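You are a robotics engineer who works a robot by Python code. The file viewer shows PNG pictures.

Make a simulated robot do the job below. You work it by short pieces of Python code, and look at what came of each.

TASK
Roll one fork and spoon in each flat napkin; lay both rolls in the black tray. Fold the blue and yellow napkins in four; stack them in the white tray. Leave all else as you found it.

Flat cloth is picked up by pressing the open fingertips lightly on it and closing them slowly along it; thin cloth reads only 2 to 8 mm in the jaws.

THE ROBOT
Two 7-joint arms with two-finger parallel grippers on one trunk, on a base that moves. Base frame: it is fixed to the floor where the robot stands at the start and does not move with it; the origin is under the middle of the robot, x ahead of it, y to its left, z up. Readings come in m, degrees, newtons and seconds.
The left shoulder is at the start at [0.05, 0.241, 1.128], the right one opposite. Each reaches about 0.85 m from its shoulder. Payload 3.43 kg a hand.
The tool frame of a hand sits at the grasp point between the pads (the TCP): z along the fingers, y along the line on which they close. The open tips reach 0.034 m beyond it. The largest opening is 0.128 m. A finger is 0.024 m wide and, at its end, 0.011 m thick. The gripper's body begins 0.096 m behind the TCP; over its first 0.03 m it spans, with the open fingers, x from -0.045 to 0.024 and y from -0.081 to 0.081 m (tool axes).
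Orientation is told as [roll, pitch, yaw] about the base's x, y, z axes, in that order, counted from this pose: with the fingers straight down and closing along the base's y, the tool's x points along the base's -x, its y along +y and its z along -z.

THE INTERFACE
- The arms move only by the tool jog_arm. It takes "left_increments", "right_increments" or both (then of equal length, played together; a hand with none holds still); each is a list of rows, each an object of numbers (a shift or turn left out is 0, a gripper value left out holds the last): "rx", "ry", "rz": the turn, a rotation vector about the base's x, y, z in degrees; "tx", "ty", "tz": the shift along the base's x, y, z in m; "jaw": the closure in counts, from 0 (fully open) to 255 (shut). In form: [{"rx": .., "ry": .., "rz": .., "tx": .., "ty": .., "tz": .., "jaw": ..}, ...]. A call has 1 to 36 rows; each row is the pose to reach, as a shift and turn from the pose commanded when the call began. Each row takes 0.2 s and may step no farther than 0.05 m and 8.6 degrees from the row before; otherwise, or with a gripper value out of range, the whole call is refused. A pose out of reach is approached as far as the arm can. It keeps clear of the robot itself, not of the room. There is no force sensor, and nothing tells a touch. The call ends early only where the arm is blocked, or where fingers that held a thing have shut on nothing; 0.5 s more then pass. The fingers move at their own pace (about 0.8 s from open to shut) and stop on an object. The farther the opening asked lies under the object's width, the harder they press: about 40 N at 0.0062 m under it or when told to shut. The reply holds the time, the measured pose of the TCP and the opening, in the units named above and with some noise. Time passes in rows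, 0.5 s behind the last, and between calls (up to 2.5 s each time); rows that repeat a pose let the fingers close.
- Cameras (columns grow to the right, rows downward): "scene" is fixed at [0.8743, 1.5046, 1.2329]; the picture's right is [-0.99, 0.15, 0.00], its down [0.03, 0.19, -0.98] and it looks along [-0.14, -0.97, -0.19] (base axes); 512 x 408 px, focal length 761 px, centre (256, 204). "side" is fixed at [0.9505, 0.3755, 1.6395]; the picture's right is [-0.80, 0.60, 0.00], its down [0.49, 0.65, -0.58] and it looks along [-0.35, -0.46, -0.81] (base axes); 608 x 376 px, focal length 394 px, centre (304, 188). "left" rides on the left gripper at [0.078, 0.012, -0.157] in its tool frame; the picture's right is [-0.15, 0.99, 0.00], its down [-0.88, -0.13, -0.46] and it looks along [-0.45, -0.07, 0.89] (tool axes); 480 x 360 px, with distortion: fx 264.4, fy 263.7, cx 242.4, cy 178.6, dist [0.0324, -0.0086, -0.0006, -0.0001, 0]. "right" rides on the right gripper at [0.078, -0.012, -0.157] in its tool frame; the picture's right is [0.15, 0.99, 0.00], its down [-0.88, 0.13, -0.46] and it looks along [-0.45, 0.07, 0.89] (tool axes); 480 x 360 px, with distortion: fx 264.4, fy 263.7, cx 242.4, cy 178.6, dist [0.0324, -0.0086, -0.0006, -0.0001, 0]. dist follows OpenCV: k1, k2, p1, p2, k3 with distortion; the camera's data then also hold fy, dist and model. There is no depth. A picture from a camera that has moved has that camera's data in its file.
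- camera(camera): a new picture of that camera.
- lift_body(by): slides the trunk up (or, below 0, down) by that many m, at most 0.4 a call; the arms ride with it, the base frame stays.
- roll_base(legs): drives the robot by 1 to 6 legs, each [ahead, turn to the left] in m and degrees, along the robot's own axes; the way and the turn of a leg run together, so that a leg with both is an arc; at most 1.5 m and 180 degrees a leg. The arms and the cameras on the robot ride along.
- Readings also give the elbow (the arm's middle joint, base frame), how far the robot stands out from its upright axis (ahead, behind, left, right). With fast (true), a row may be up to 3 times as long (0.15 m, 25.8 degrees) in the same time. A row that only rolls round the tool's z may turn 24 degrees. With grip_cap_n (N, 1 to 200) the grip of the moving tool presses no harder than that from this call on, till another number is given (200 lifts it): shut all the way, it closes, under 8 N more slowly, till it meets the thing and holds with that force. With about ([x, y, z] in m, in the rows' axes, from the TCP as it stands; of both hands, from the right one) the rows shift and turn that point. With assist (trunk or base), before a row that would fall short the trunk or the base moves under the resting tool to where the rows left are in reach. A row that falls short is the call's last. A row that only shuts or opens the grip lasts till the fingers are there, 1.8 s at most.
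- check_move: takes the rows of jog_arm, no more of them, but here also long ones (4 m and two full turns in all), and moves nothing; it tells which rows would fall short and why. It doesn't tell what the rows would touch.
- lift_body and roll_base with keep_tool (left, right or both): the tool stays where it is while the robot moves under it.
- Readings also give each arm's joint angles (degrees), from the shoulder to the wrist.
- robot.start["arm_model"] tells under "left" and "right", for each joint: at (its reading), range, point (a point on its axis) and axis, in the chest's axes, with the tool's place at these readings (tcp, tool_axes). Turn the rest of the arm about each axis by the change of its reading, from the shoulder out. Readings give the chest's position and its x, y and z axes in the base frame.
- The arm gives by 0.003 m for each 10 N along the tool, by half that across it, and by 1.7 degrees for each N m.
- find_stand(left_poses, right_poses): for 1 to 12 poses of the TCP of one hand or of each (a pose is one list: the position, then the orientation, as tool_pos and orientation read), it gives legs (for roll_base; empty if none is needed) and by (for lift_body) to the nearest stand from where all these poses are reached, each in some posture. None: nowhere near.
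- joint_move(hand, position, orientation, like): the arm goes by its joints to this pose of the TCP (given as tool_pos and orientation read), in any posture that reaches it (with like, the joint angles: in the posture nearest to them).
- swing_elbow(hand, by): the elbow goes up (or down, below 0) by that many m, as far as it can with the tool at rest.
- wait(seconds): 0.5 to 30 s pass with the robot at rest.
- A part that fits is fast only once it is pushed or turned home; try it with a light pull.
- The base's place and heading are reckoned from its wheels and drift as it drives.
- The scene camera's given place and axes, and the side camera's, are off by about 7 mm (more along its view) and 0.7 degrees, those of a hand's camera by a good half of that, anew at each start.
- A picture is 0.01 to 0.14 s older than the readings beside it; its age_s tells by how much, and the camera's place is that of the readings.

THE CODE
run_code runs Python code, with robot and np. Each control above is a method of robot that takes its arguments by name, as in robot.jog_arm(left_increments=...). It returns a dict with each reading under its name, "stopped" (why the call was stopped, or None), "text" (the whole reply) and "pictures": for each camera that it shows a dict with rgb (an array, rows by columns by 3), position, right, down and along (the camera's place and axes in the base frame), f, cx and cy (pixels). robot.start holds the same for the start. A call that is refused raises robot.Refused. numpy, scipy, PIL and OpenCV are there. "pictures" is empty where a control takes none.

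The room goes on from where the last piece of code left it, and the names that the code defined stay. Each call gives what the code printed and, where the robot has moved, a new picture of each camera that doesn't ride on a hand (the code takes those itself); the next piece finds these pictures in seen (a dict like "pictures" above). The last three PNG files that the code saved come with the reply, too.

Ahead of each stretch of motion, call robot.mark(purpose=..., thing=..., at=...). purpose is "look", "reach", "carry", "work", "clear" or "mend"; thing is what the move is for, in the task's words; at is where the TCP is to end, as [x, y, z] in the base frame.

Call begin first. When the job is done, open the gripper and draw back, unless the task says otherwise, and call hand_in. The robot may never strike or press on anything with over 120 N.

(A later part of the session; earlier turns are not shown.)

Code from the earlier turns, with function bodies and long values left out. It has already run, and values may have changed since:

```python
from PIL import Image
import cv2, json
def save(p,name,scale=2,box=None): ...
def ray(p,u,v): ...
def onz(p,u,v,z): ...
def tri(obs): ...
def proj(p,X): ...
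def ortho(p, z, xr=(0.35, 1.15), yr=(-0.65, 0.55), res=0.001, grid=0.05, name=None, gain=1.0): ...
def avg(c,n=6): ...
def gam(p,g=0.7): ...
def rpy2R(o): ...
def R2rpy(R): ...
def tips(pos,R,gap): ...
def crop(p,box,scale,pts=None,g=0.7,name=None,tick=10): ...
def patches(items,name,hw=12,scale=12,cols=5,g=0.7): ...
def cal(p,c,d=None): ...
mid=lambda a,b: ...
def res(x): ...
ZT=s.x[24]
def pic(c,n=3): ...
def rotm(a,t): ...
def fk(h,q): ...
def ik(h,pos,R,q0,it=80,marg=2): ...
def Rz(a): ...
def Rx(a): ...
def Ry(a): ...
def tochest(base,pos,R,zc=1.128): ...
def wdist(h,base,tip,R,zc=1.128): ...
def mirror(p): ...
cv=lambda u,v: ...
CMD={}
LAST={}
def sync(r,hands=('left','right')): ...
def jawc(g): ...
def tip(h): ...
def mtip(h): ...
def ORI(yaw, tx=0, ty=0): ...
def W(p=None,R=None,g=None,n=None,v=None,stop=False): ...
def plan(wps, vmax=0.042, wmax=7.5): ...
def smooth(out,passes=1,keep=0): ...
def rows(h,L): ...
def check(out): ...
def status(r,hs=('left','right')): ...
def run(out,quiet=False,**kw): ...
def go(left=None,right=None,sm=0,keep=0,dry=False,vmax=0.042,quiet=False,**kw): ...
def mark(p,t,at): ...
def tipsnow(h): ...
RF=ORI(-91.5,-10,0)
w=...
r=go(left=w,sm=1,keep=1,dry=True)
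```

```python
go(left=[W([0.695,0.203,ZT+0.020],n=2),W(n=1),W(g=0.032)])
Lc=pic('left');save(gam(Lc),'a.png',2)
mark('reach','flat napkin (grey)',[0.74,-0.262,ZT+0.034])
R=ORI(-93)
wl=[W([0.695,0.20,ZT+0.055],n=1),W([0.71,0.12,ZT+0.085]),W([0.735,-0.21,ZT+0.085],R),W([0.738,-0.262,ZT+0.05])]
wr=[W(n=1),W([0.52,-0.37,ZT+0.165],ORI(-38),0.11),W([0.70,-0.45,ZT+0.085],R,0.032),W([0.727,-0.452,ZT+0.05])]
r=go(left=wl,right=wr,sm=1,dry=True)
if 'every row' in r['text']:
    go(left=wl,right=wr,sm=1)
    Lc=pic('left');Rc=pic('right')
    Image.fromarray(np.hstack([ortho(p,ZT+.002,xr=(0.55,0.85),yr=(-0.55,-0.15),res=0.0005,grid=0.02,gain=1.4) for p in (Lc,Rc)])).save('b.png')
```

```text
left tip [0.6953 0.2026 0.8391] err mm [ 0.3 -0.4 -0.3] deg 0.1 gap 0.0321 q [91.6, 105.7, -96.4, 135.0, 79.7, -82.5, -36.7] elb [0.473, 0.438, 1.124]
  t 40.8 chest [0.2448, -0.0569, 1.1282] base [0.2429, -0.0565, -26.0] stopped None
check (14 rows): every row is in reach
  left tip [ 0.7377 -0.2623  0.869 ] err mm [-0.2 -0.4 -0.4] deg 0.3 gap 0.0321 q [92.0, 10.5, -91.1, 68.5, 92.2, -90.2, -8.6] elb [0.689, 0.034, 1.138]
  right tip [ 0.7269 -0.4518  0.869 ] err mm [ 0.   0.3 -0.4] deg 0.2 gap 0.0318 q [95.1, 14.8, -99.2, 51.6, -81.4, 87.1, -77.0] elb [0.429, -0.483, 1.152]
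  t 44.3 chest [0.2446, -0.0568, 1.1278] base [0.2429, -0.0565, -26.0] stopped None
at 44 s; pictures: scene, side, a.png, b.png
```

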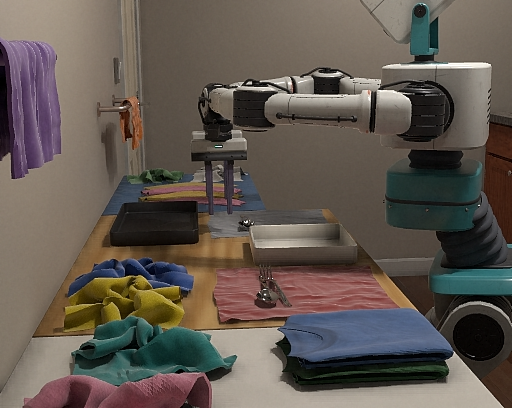

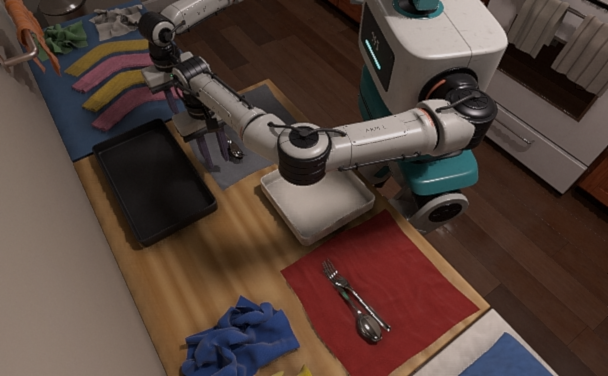

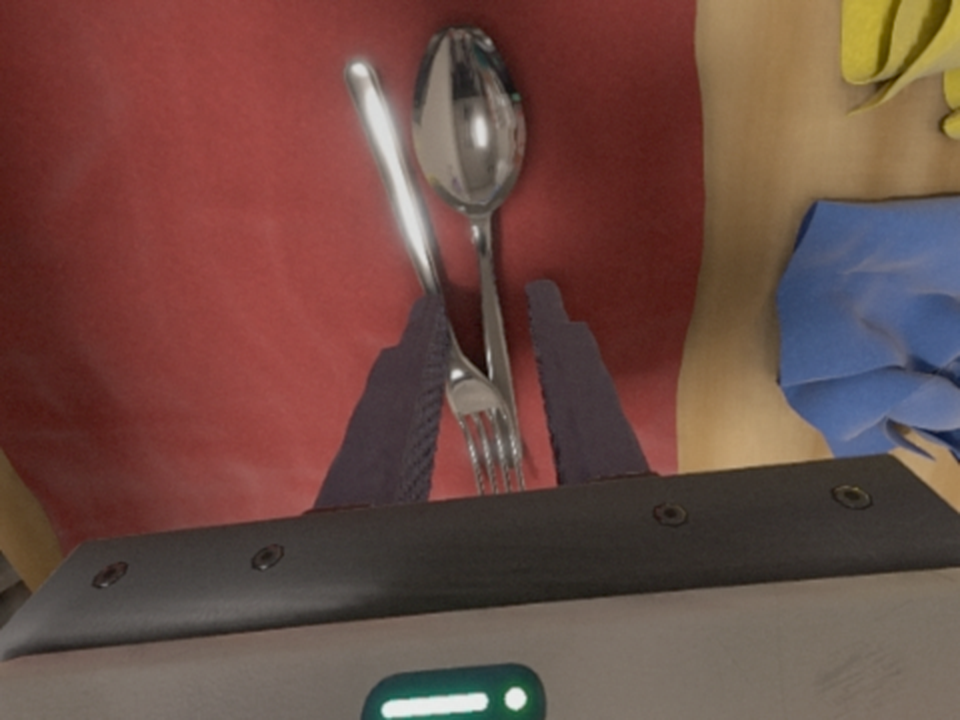

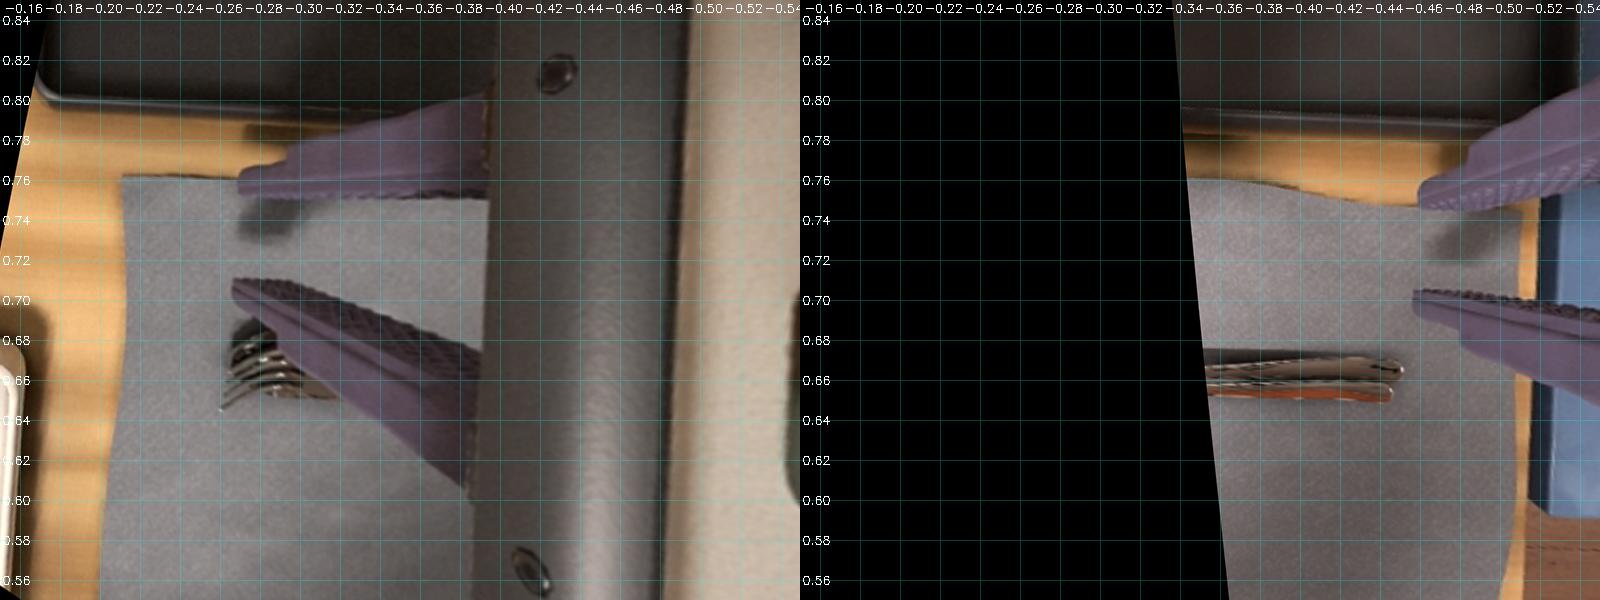

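```python
go(left=[W([0.739,-0.258,ZT+0.012],n=2),W([0.739,-0.258,ZT-0.0005],n=2)],right=[W([0.725,-0.458,ZT+0.012],n=2),W([0.725,-0.458,ZT-0.0005],n=2)],grip_cap_n=200)
def both(name,s=1.6,g=0.7):
    Lc=pic('left');Rc=pic('right');save(np.hstack([gam(Lc,g),gam(Rc,g)]),name,s);return Lc,Rc
Lc,Rc=both('a.png')
```

```text
left tip [ 0.7397 -0.2583  0.8211] err mm [ 0.6 -0.2  2.2] deg 0.3 gap 0.0324 q [87.2, 11.3, -92.6, 69.3, 88.5, -85.8, -8.5] elb [0.69, 0.038, 1.112]
  right tip [ 0.7253 -0.4583  0.8208] err mm [ 0.2 -0.2  1.9] deg 0.3 gap 0.0318 q [90.6, 15.3, -100.3, 51.3, -83.4, 82.3, -77.6] elb [0.428, -0.486, 1.128]
  t 45.3 chest [0.2442, -0.0565, 1.1279] base [0.2429, -0.0565, -26.0] stopped None
at 45 s; pictures: scene, side, a.png
```

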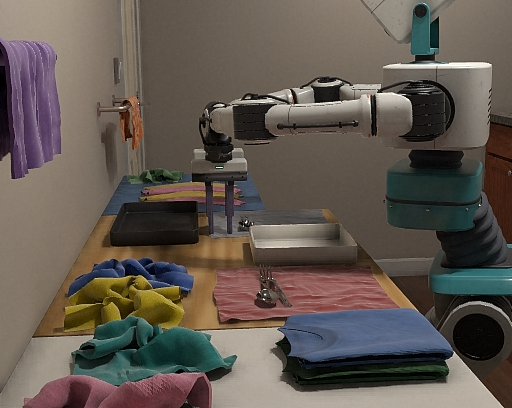

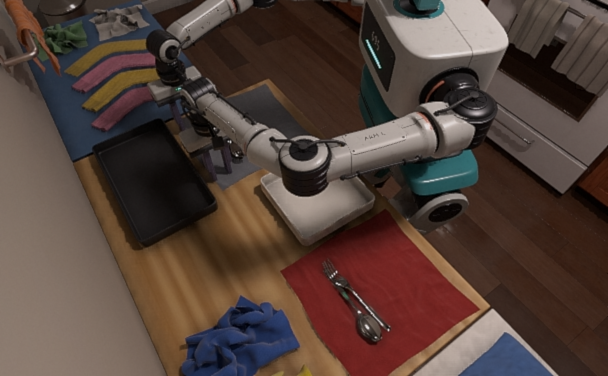

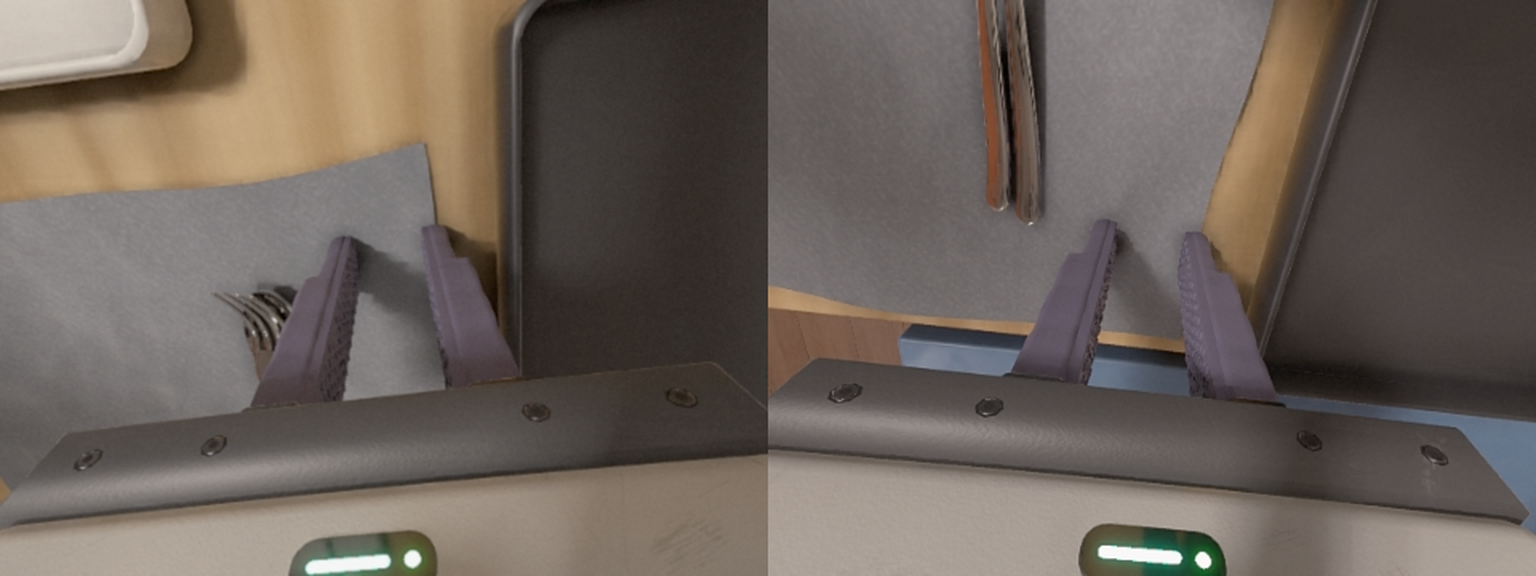

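```python
def pinch(hs,shift=None,step=0.0065,dz=0.0,quiet=False):
    # close slowly along the cloth; shift: {hand: vector the hand moves while closing}
    out={};g0=max(0.128*(1-CMD[h]['jaw']/255) for h in hs);n=int(np.ceil((g0-0.012)/step))
    for h in hs:
        gs=0.128*(1-CMD[h]['jaw']/255);gl=list(np.linspace(gs,0.013,n+1)[1:])+[0,0,0]
        sh=np.zeros(3) if not shift or h not in shift else np.array(shift[h],float)
        fr=[0]+[min(1,(gs-max(g,0.004))/(gs-0.004)) for g in gl[:-1]]
        out[h]=[(CMD[h]['p']+sh*f+np.array([0,0,dz])*min(1,(i+1)/2),CMD[h]['R'],jawc(g)) for i,(g,f) in enumerate(zip(gl,fr))]
    return run(out,quiet=quiet)
mark('work','flat napkin (grey)',[0.727,-0.258,ZT+0.034])
pinch(['left','right'],{'left':[-0.012,0.0006,0],'right':[-0.012,0.0006,0]},dz=0.0005)
Lc,Rc=both('a.png')
```

```text
left tip [ 0.7275 -0.2591  0.8213] err mm [ 0.5 -1.4  1.9] deg 0.5 gap 0.0021 q [87.1, 11.8, -92.4, 72.3, 88.2, -85.8, -6.1] elb [0.691, 0.041, 1.111]
  right tip [ 0.7135 -0.4563  0.821 ] err mm [0.4 1.  1.6] deg 0.2 gap 0.0021 q [91.0, 18.2, -100.4, 56.7, -83.5, 82.1, -75.2] elb [0.418, -0.498, 1.13]
  t 47.5 chest [0.2445, -0.0566, 1.1277] base [0.2429, -0.0565, -26.0] stopped None
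at 48 s; pictures: scene, side, a.png
```

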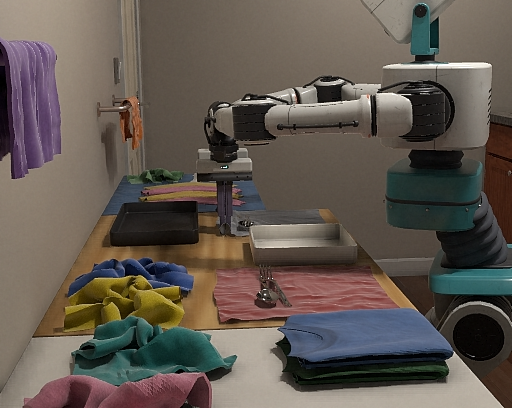

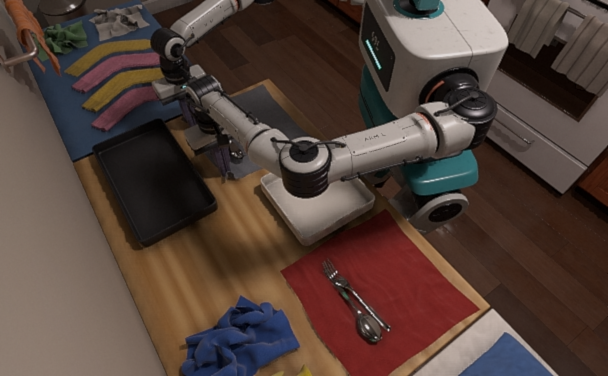

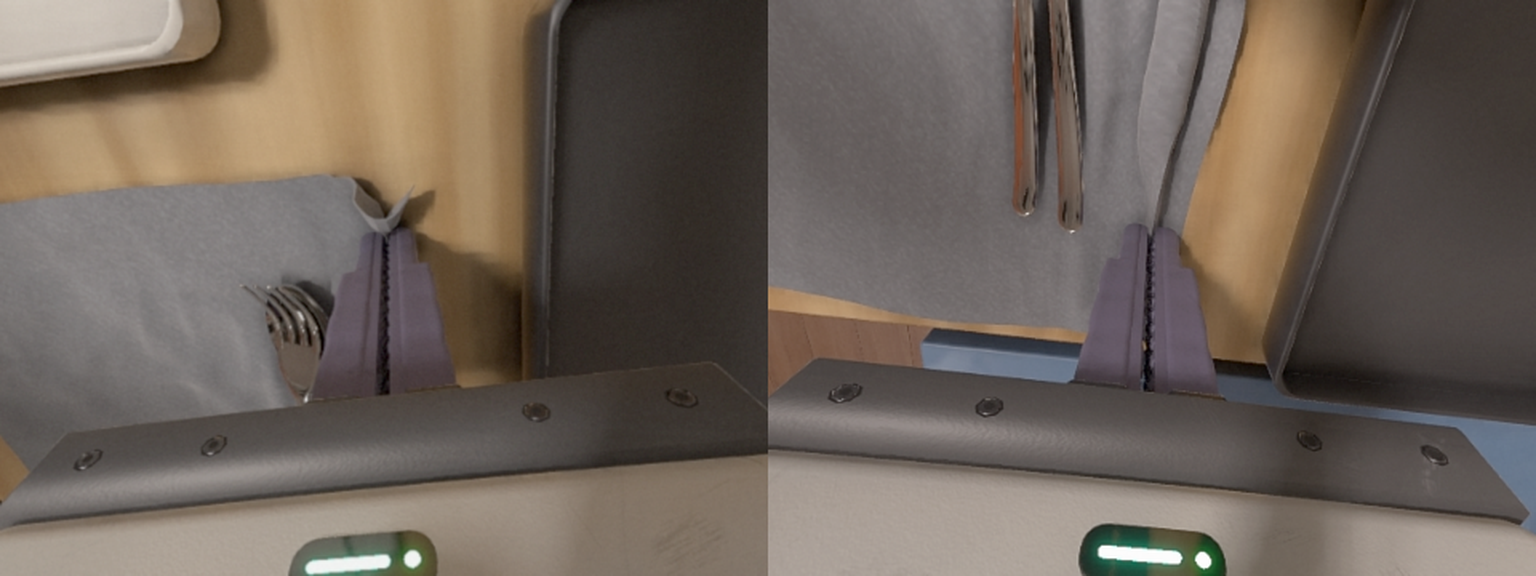

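```python
mark('work','flat napkin (grey)',[0.635,-0.254,ZT+0.062])
wl=[W([0.722,-0.258,ZT+0.018],ORI(-93,-6),n=1),W([0.705,-0.257,ZT+0.036],ORI(-93,-18),n=2),W([0.68,-0.256,ZT+0.042],ORI(-93,-28),n=2),W([0.652,-0.254,ZT+0.037],ORI(-93,-35),n=2)]
wr=[W([0.709,-0.457,ZT+0.018],ORI(-93,-6),n=1),W([0.692,-0.456,ZT+0.034],ORI(-93,-18),n=2),W([0.667,-0.455,ZT+0.039],ORI(-93,-28),n=2),W([0.640,-0.453,ZT+0.031],ORI(-93,-35),n=2)]
r=go(left=wl,right=wr,dry=True)
if 'every row' in r['text']:
    go(left=wl,right=wr)
    Lc,Rc=both('a.png');C=pic('scene');crop(C,(200,180,330,250),8,name='b.png');S=pic('side');crop(S,(160,70,330,200),6,name='c.png');
```

```text
check (7 rows): every row is in reach
  left tip [ 0.6526 -0.2544  0.8567] err mm [ 0.6 -0.2  0.2] deg 0.4 gap 0.0021 q [96.8, -0.1, -104.8, 104.2, 66.3, -96.8, 38.6] elb [0.664, -0.017, 1.159]
  right tip [ 0.641  -0.4528  0.8509] err mm [0.9 0.2 0.4] deg 0.2 gap 0.0021 q [91.8, 58.5, -103.1, 118.7, -119.1, 51.8, -42.4] elb [0.231, -0.602, 1.129]
  t 49.5 chest [0.2451, -0.0567, 1.1277] base [0.2429, -0.0564, -25.9] stopped None
at 49 s; pictures: scene, side, a.png, b.png, c.png
```

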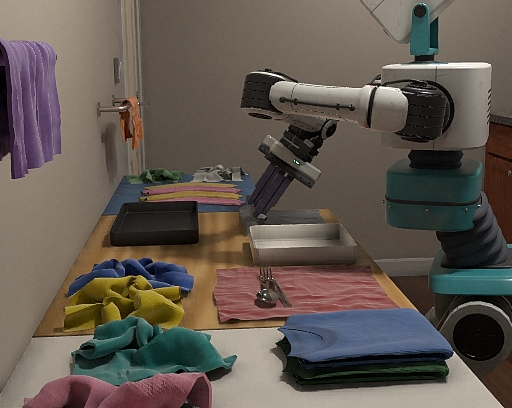

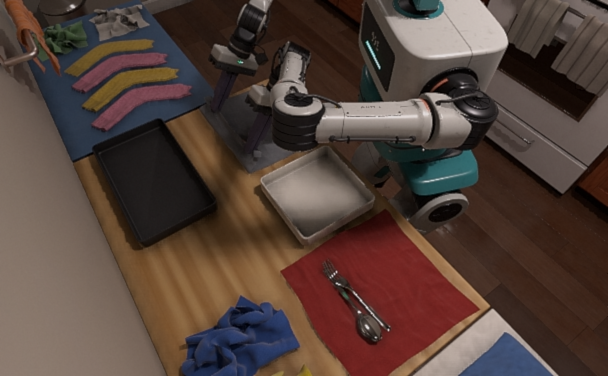

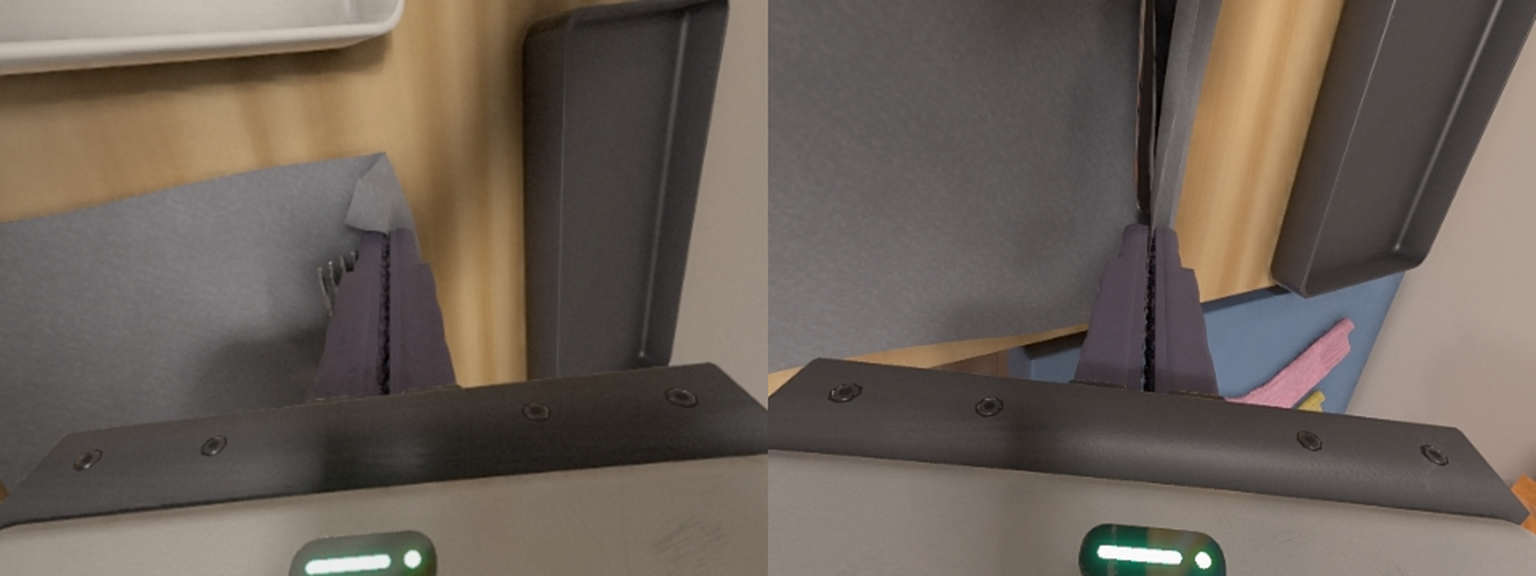

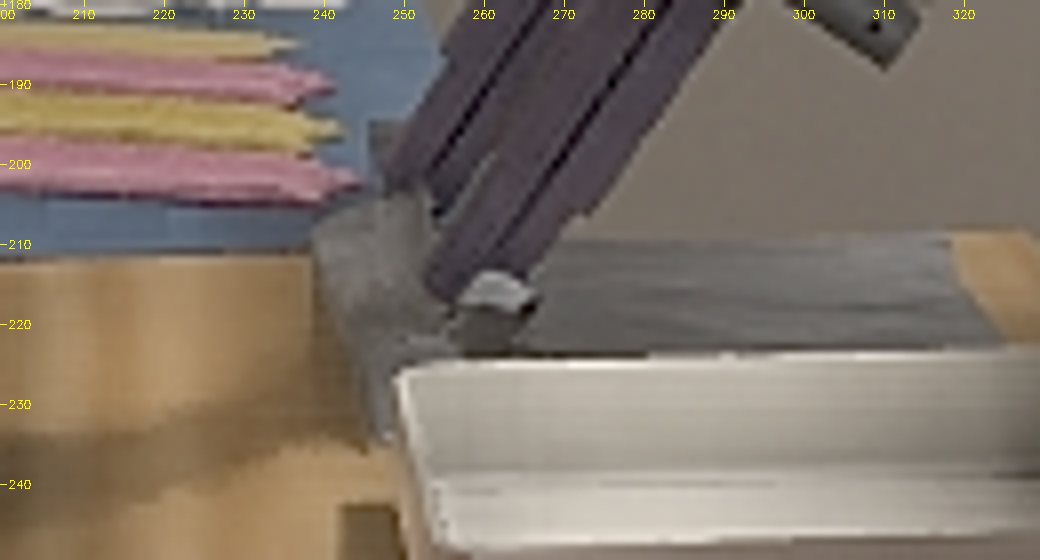

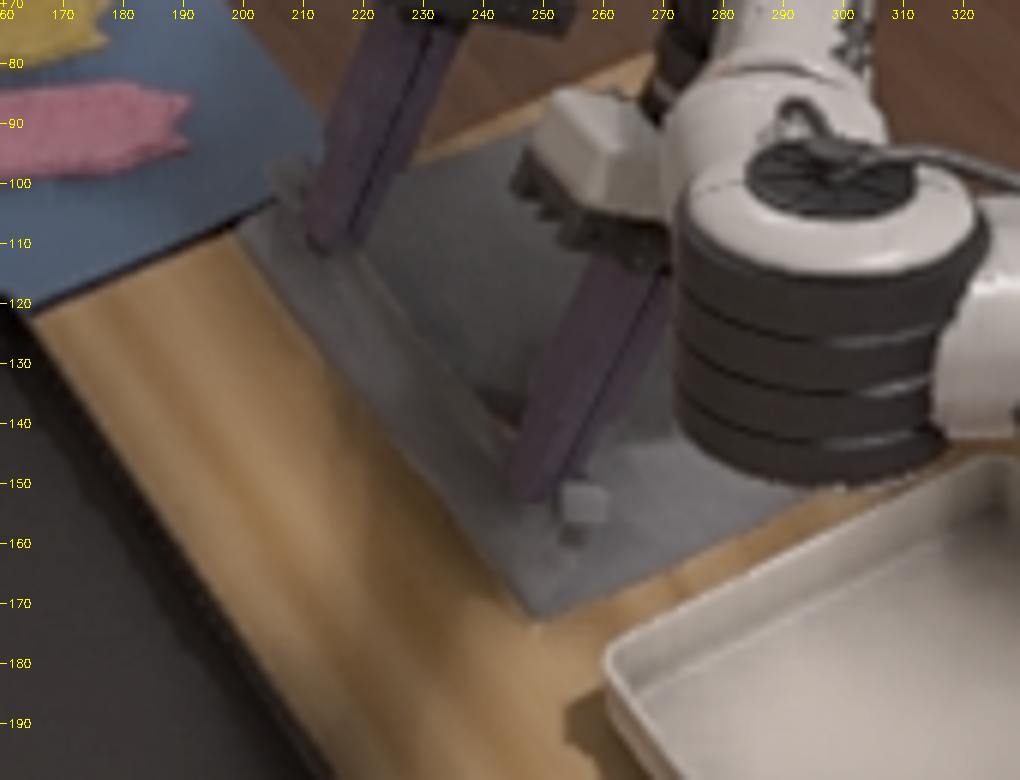

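```python
Image.fromarray(np.hstack([ortho(p,ZT+.008,xr=(0.52,0.78),yr=(-0.55,-0.15),res=0.0005,grid=0.02,gain=1.8) for p in (Lc,Rc)])).save('b.png')
Image.fromarray(np.hstack([crop(Lc,(170,70,290,220),6,g=0.55),crop(Rc,(190,0,310,150),6,g=0.55)])).save('a.png')
```

```text
at 49 s; pictures: b.png, a.png
```

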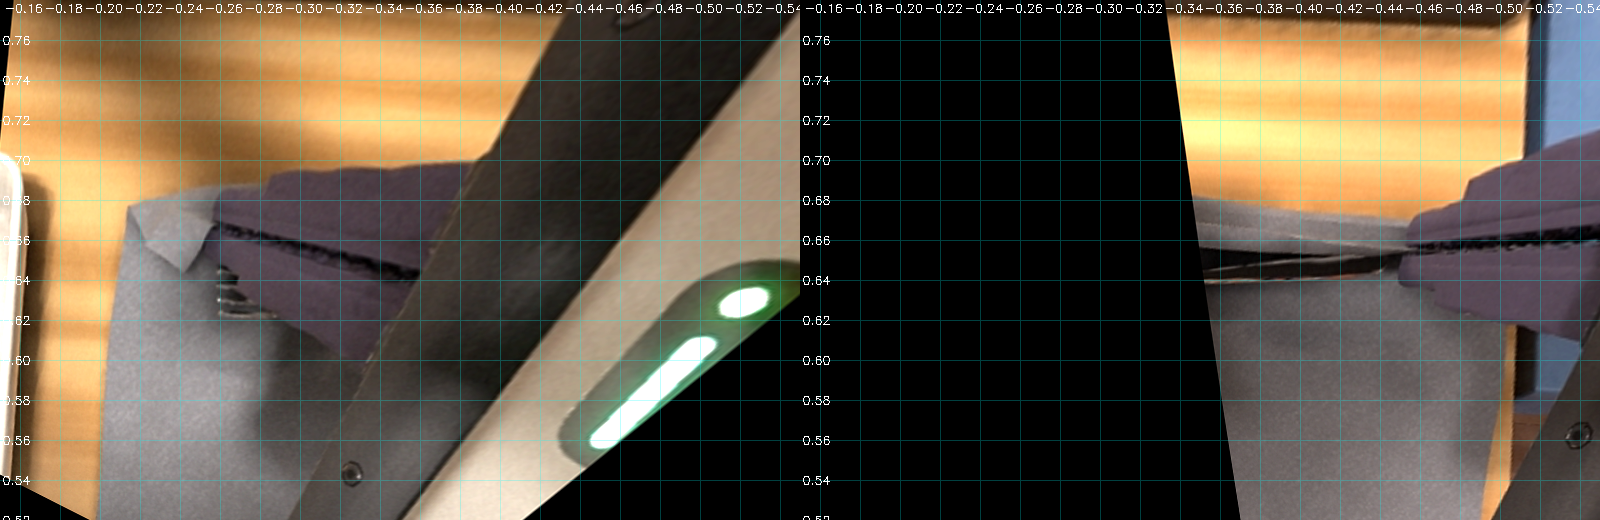

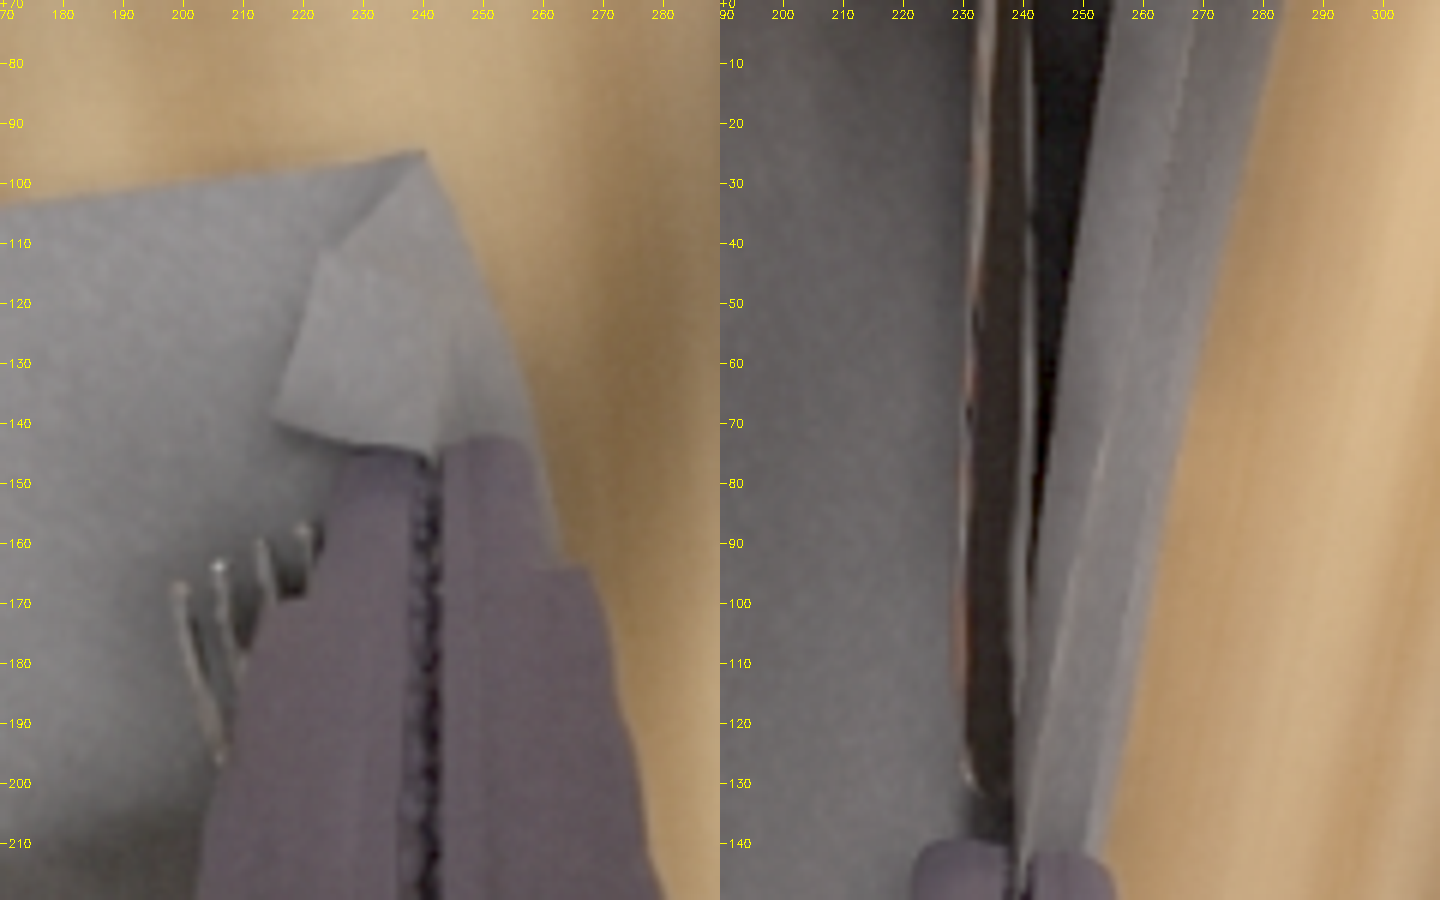

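```python
mark('work','flat napkin (grey)',[0.61,-0.252,ZT+0.06])
go(left=[W([0.628,-0.252,ZT+0.033],ORI(-93,-38),n=2)],right=[W([0.615,-0.453,ZT+0.018],ORI(-93,-38),n=2)])
Lc,Rc=both('a.png')
mark('clear','flat napkin (grey)',[0.57,-0.25,ZT+0.10])
go(left=[W(g=0.018),W([0.60,-0.251,ZT+0.045],ORI(-93,-32),n=2),W([0.575,-0.25,ZT+0.075],ORI(-93,-15),0.032)],right=[W(g=0.018),W([0.587,-0.452,ZT+0.035],ORI(-93,-32),n=2),W([0.562,-0.45,ZT+0.07],ORI(-93,-15),0.032)])
Lc,Rc=both('b.png');S=pic('side');crop(S,(160,70,330,200),6,name='c.png');
```

```text
left tip [ 0.6282 -0.2529  0.8528] err mm [ 0.3 -0.8  0.5] deg 0.3 gap 0.0021 q [96.1, -4.3, -105.8, 105.8, 65.5, -100.3, 43.9] elb [0.652, -0.036, 1.155]
  right tip [ 0.6148 -0.4521  0.8373] err mm [-0.3  0.7 -0.2] deg 0.4 gap 0.0021 q [87.9, 64.7, -104.0, 124.8, -128.1, 48.2, -38.6] elb [0.197, -0.605, 1.117]
  t 50.4 chest [0.2449, -0.0568, 1.1277] base [0.2429, -0.0564, -25.9] stopped None
  left tip [ 0.5748 -0.2503  0.8946] err mm [-0.2 -0.2  0.1] deg 0.3 gap 0.0321 q [95.6, 3.6, -90.0, 105.2, 83.4, -97.8, 34.0] elb [0.673, -0.0, 1.159]
  right tip [ 0.5621 -0.4503  0.8895] err mm [ 0.2 -0.4  0.1] deg 0.3 gap 0.0321 q [102.6, 57.7, -100.7, 118.2, -92.3, 74.4, -52.2] elb [0.232, -0.6, 1.165]
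  t 52.7 chest [0.2447, -0.0569, 1.1288] base [0.2428, -0.0565, -26.0] stopped None
at 53 s; pictures: scene, side, a.png, b.png, c.png
```

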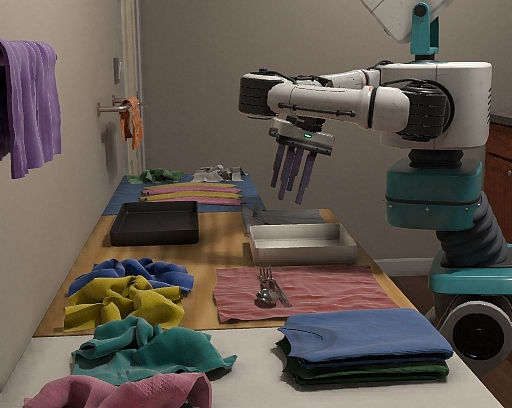

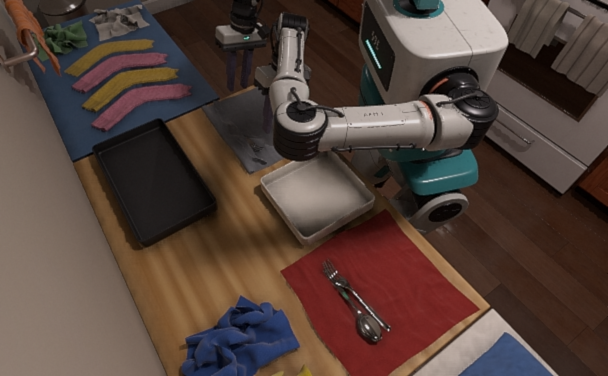

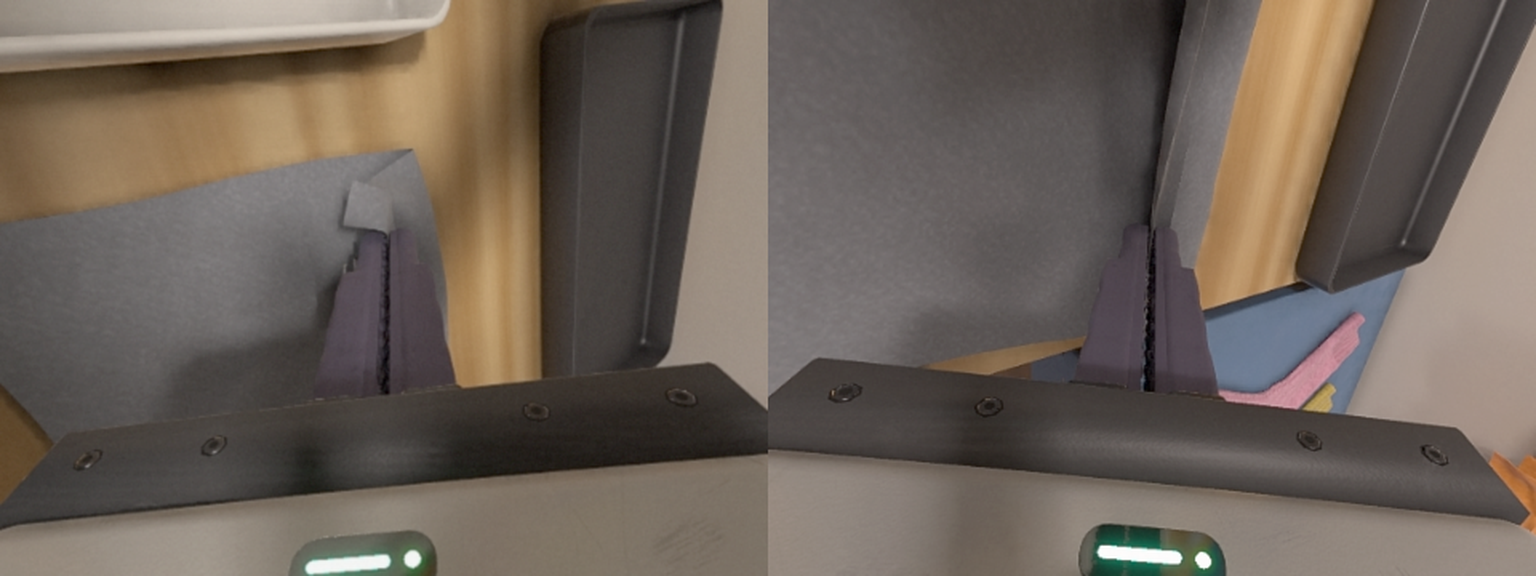

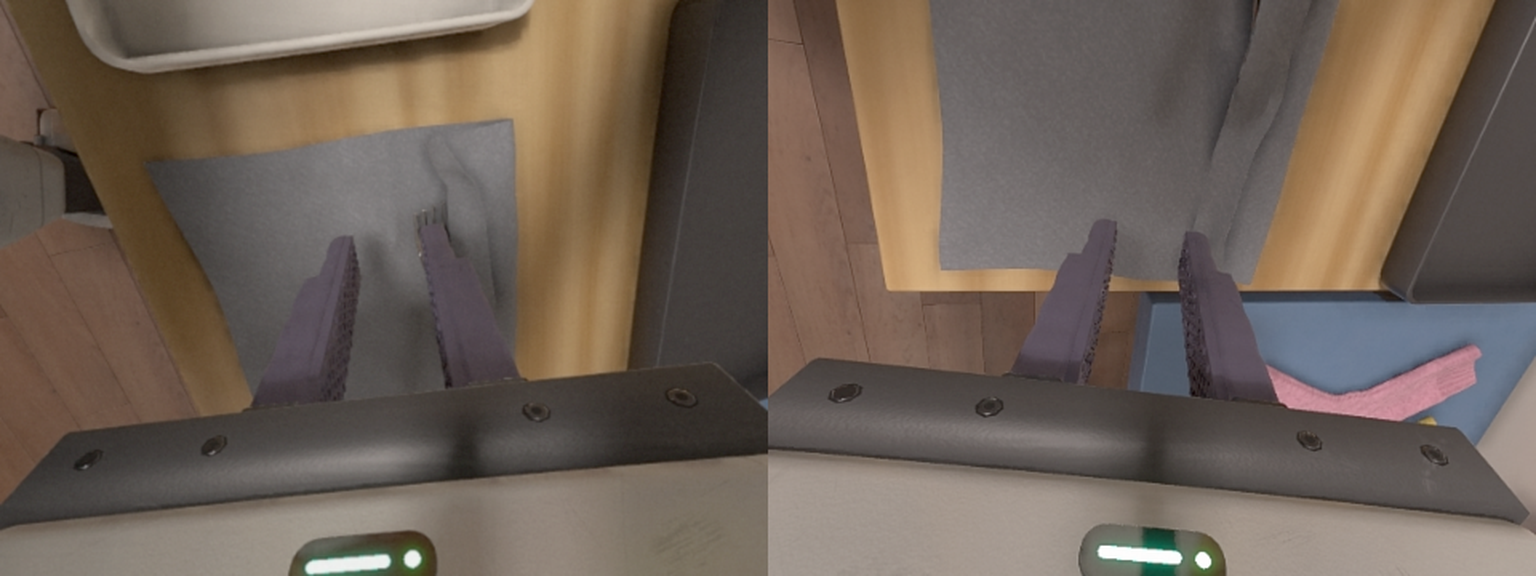

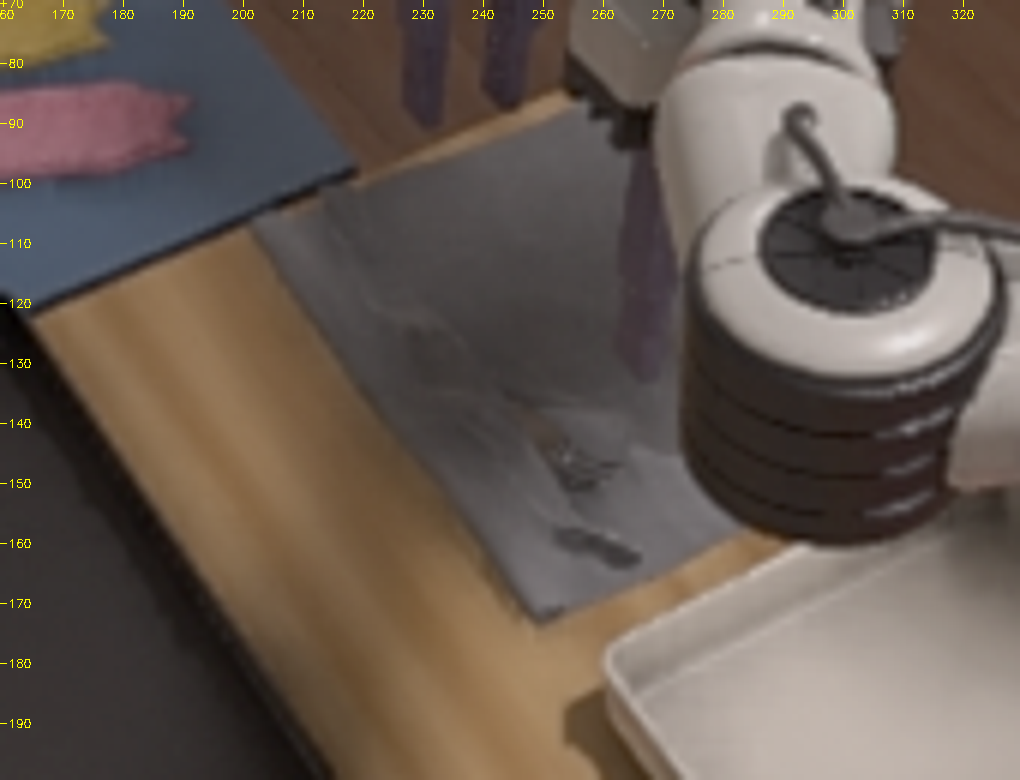

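```python
def enh(a,lo=1,hi=99):
    a=a.astype(float);m=a.sum(2)>0;l,h=np.percentile(a[m],[lo,hi]);return np.clip((a-l)/(h-l)*255,0,255).astype(np.uint8)
def clahe(p,cl=3.0):
    q=dict(p);lab=cv2.cvtColor(gam(p,0.8),cv2.COLOR_RGB2LAB);lab[...,0]=cv2.createCLAHE(cl,(4,4)).apply(lab[...,0]);q['rgb']=cv2.cvtColor(lab,cv2.COLOR_LAB2RGB);return q
Lc=pic('left',6);Rc=pic('right',6);S=pic('side',6)
Image.fromarray(np.hstack([ortho(clahe(p),ZT+.005,xr=(0.42,0.74),yr=(-0.55,-0.15),res=0.0005,grid=0.02) for p in (Lc,Rc)])).save('b.png')
ortho(clahe(S),ZT+.01,xr=(0.42,0.74),yr=(-0.55,-0.15),res=0.0004,grid=0.02,name='c.png')
Image.fromarray(np.hstack([crop(clahe(Lc),(220,60,340,260),5,g=1),crop(clahe(Rc),(240,0,370,200),5,g=1)])).save('a.png')
```

```text
at 53 s; pictures: b.png, c.png, a.png
```

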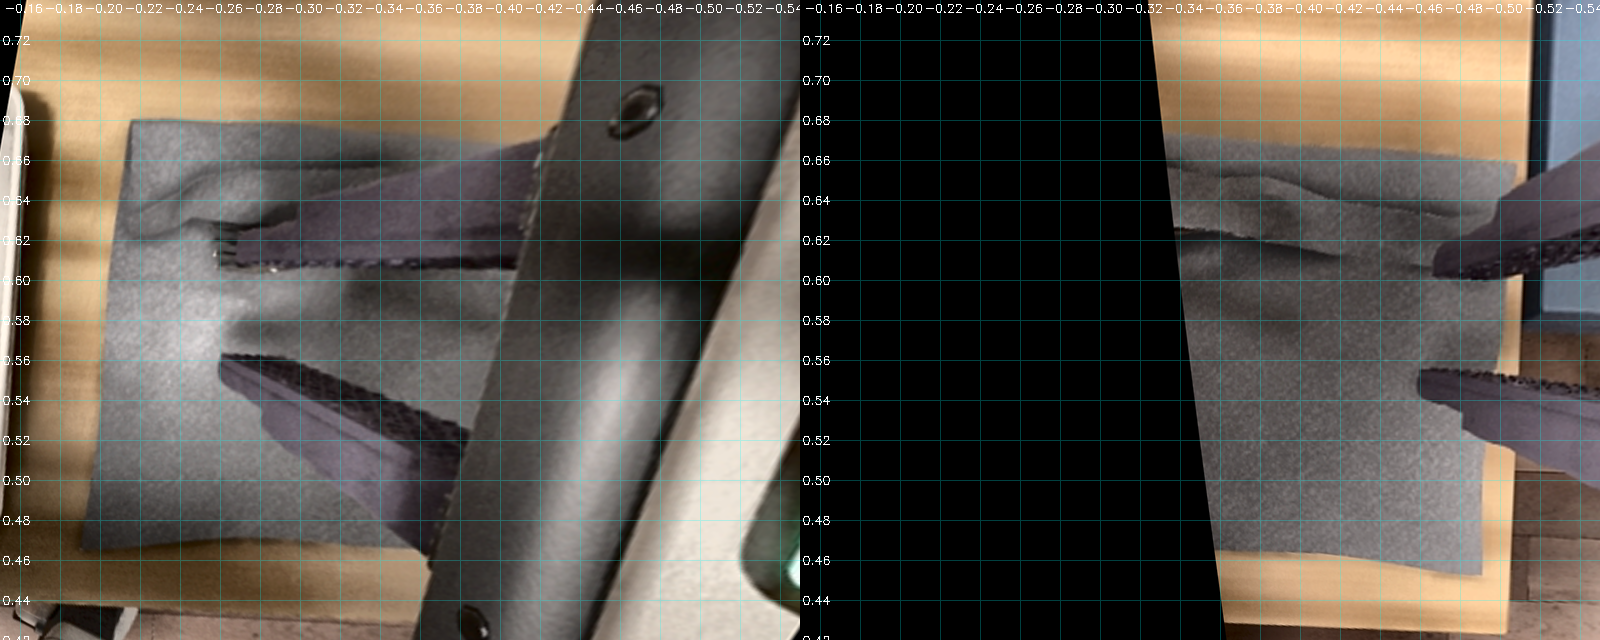

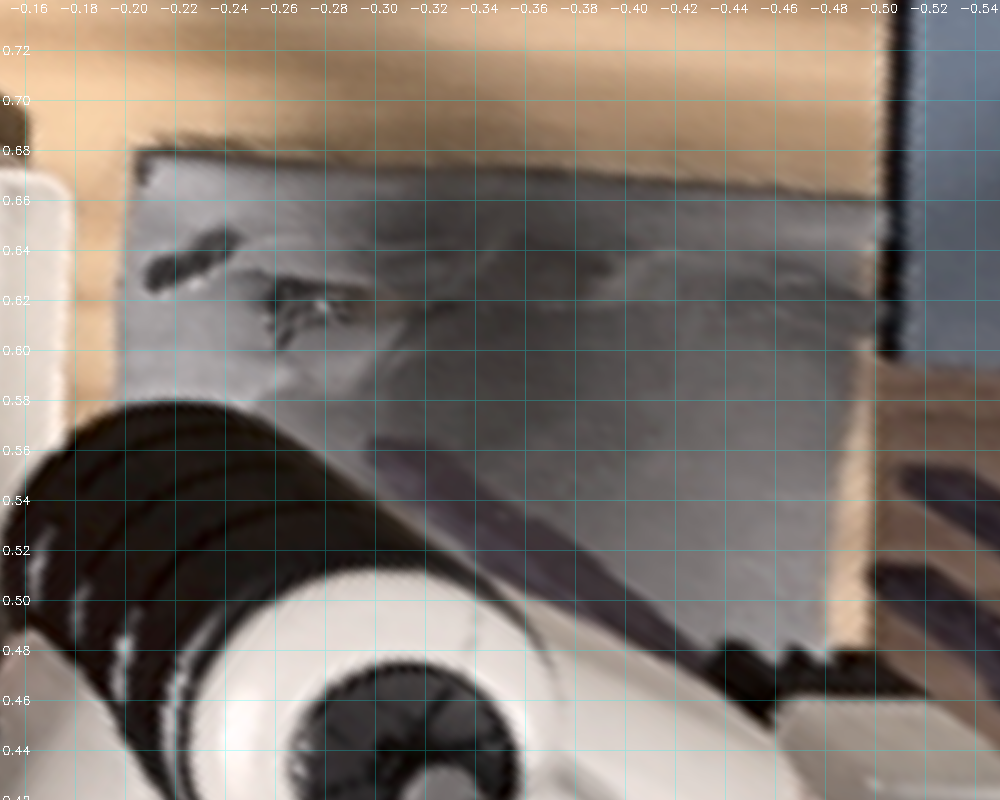

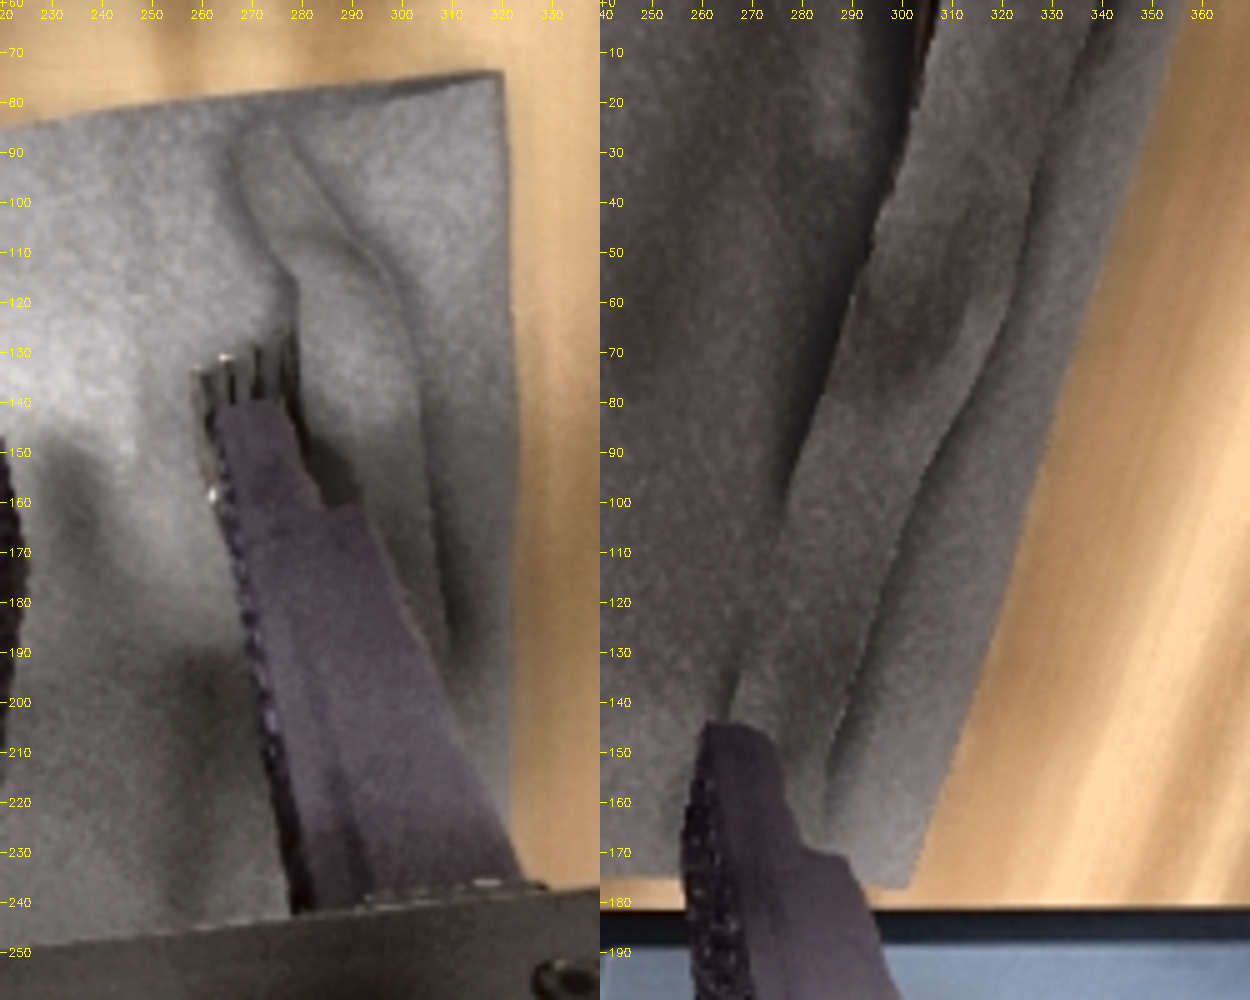

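```python
mark('reach','flat napkin (grey)',[0.492,-0.243,ZT+0.034])
R=ORI(-93)
wl=[W([0.50,-0.244,ZT+0.045],R,0.03),W([0.4915,-0.243,ZT+0.012],n=2),W([0.4915,-0.243,ZT+0.0002],n=2)]
wr=[W([0.488,-0.445,ZT+0.045],R,0.03),W([0.480,-0.444,ZT+0.012],n=2),W([0.480,-0.444,ZT+0.0002],n=2)]
r=go(left=wl,right=wr,dry=True)
if 'every row' in r['text']:
    go(left=wl,right=wr,sm=1,keep=2)
    Lc,Rc=both('a.png')
```

```text
check (6 rows): every row is in reach
  left tip [ 0.4912 -0.243   0.8211] err mm [-0.2  0.1  1.5] deg 0.3 gap 0.0291 q [84.6, 3.2, -92.5, 107.4, 84.0, -88.7, 37.4] elb [0.672, -0.002, 1.099]
  right tip [ 0.4802 -0.4442  0.8209] err mm [ 0.2 -0.1  1.3] deg 0.1 gap 0.0291 q [97.9, 58.2, -106.8, 121.1, -91.8, 79.3, -50.9] elb [0.231, -0.602, 1.147]
  t 54.4 chest [0.2445, -0.0565, 1.1287] base [0.2429, -0.0564, -26.0] stopped None
at 54 s; pictures: scene, side, a.png
```

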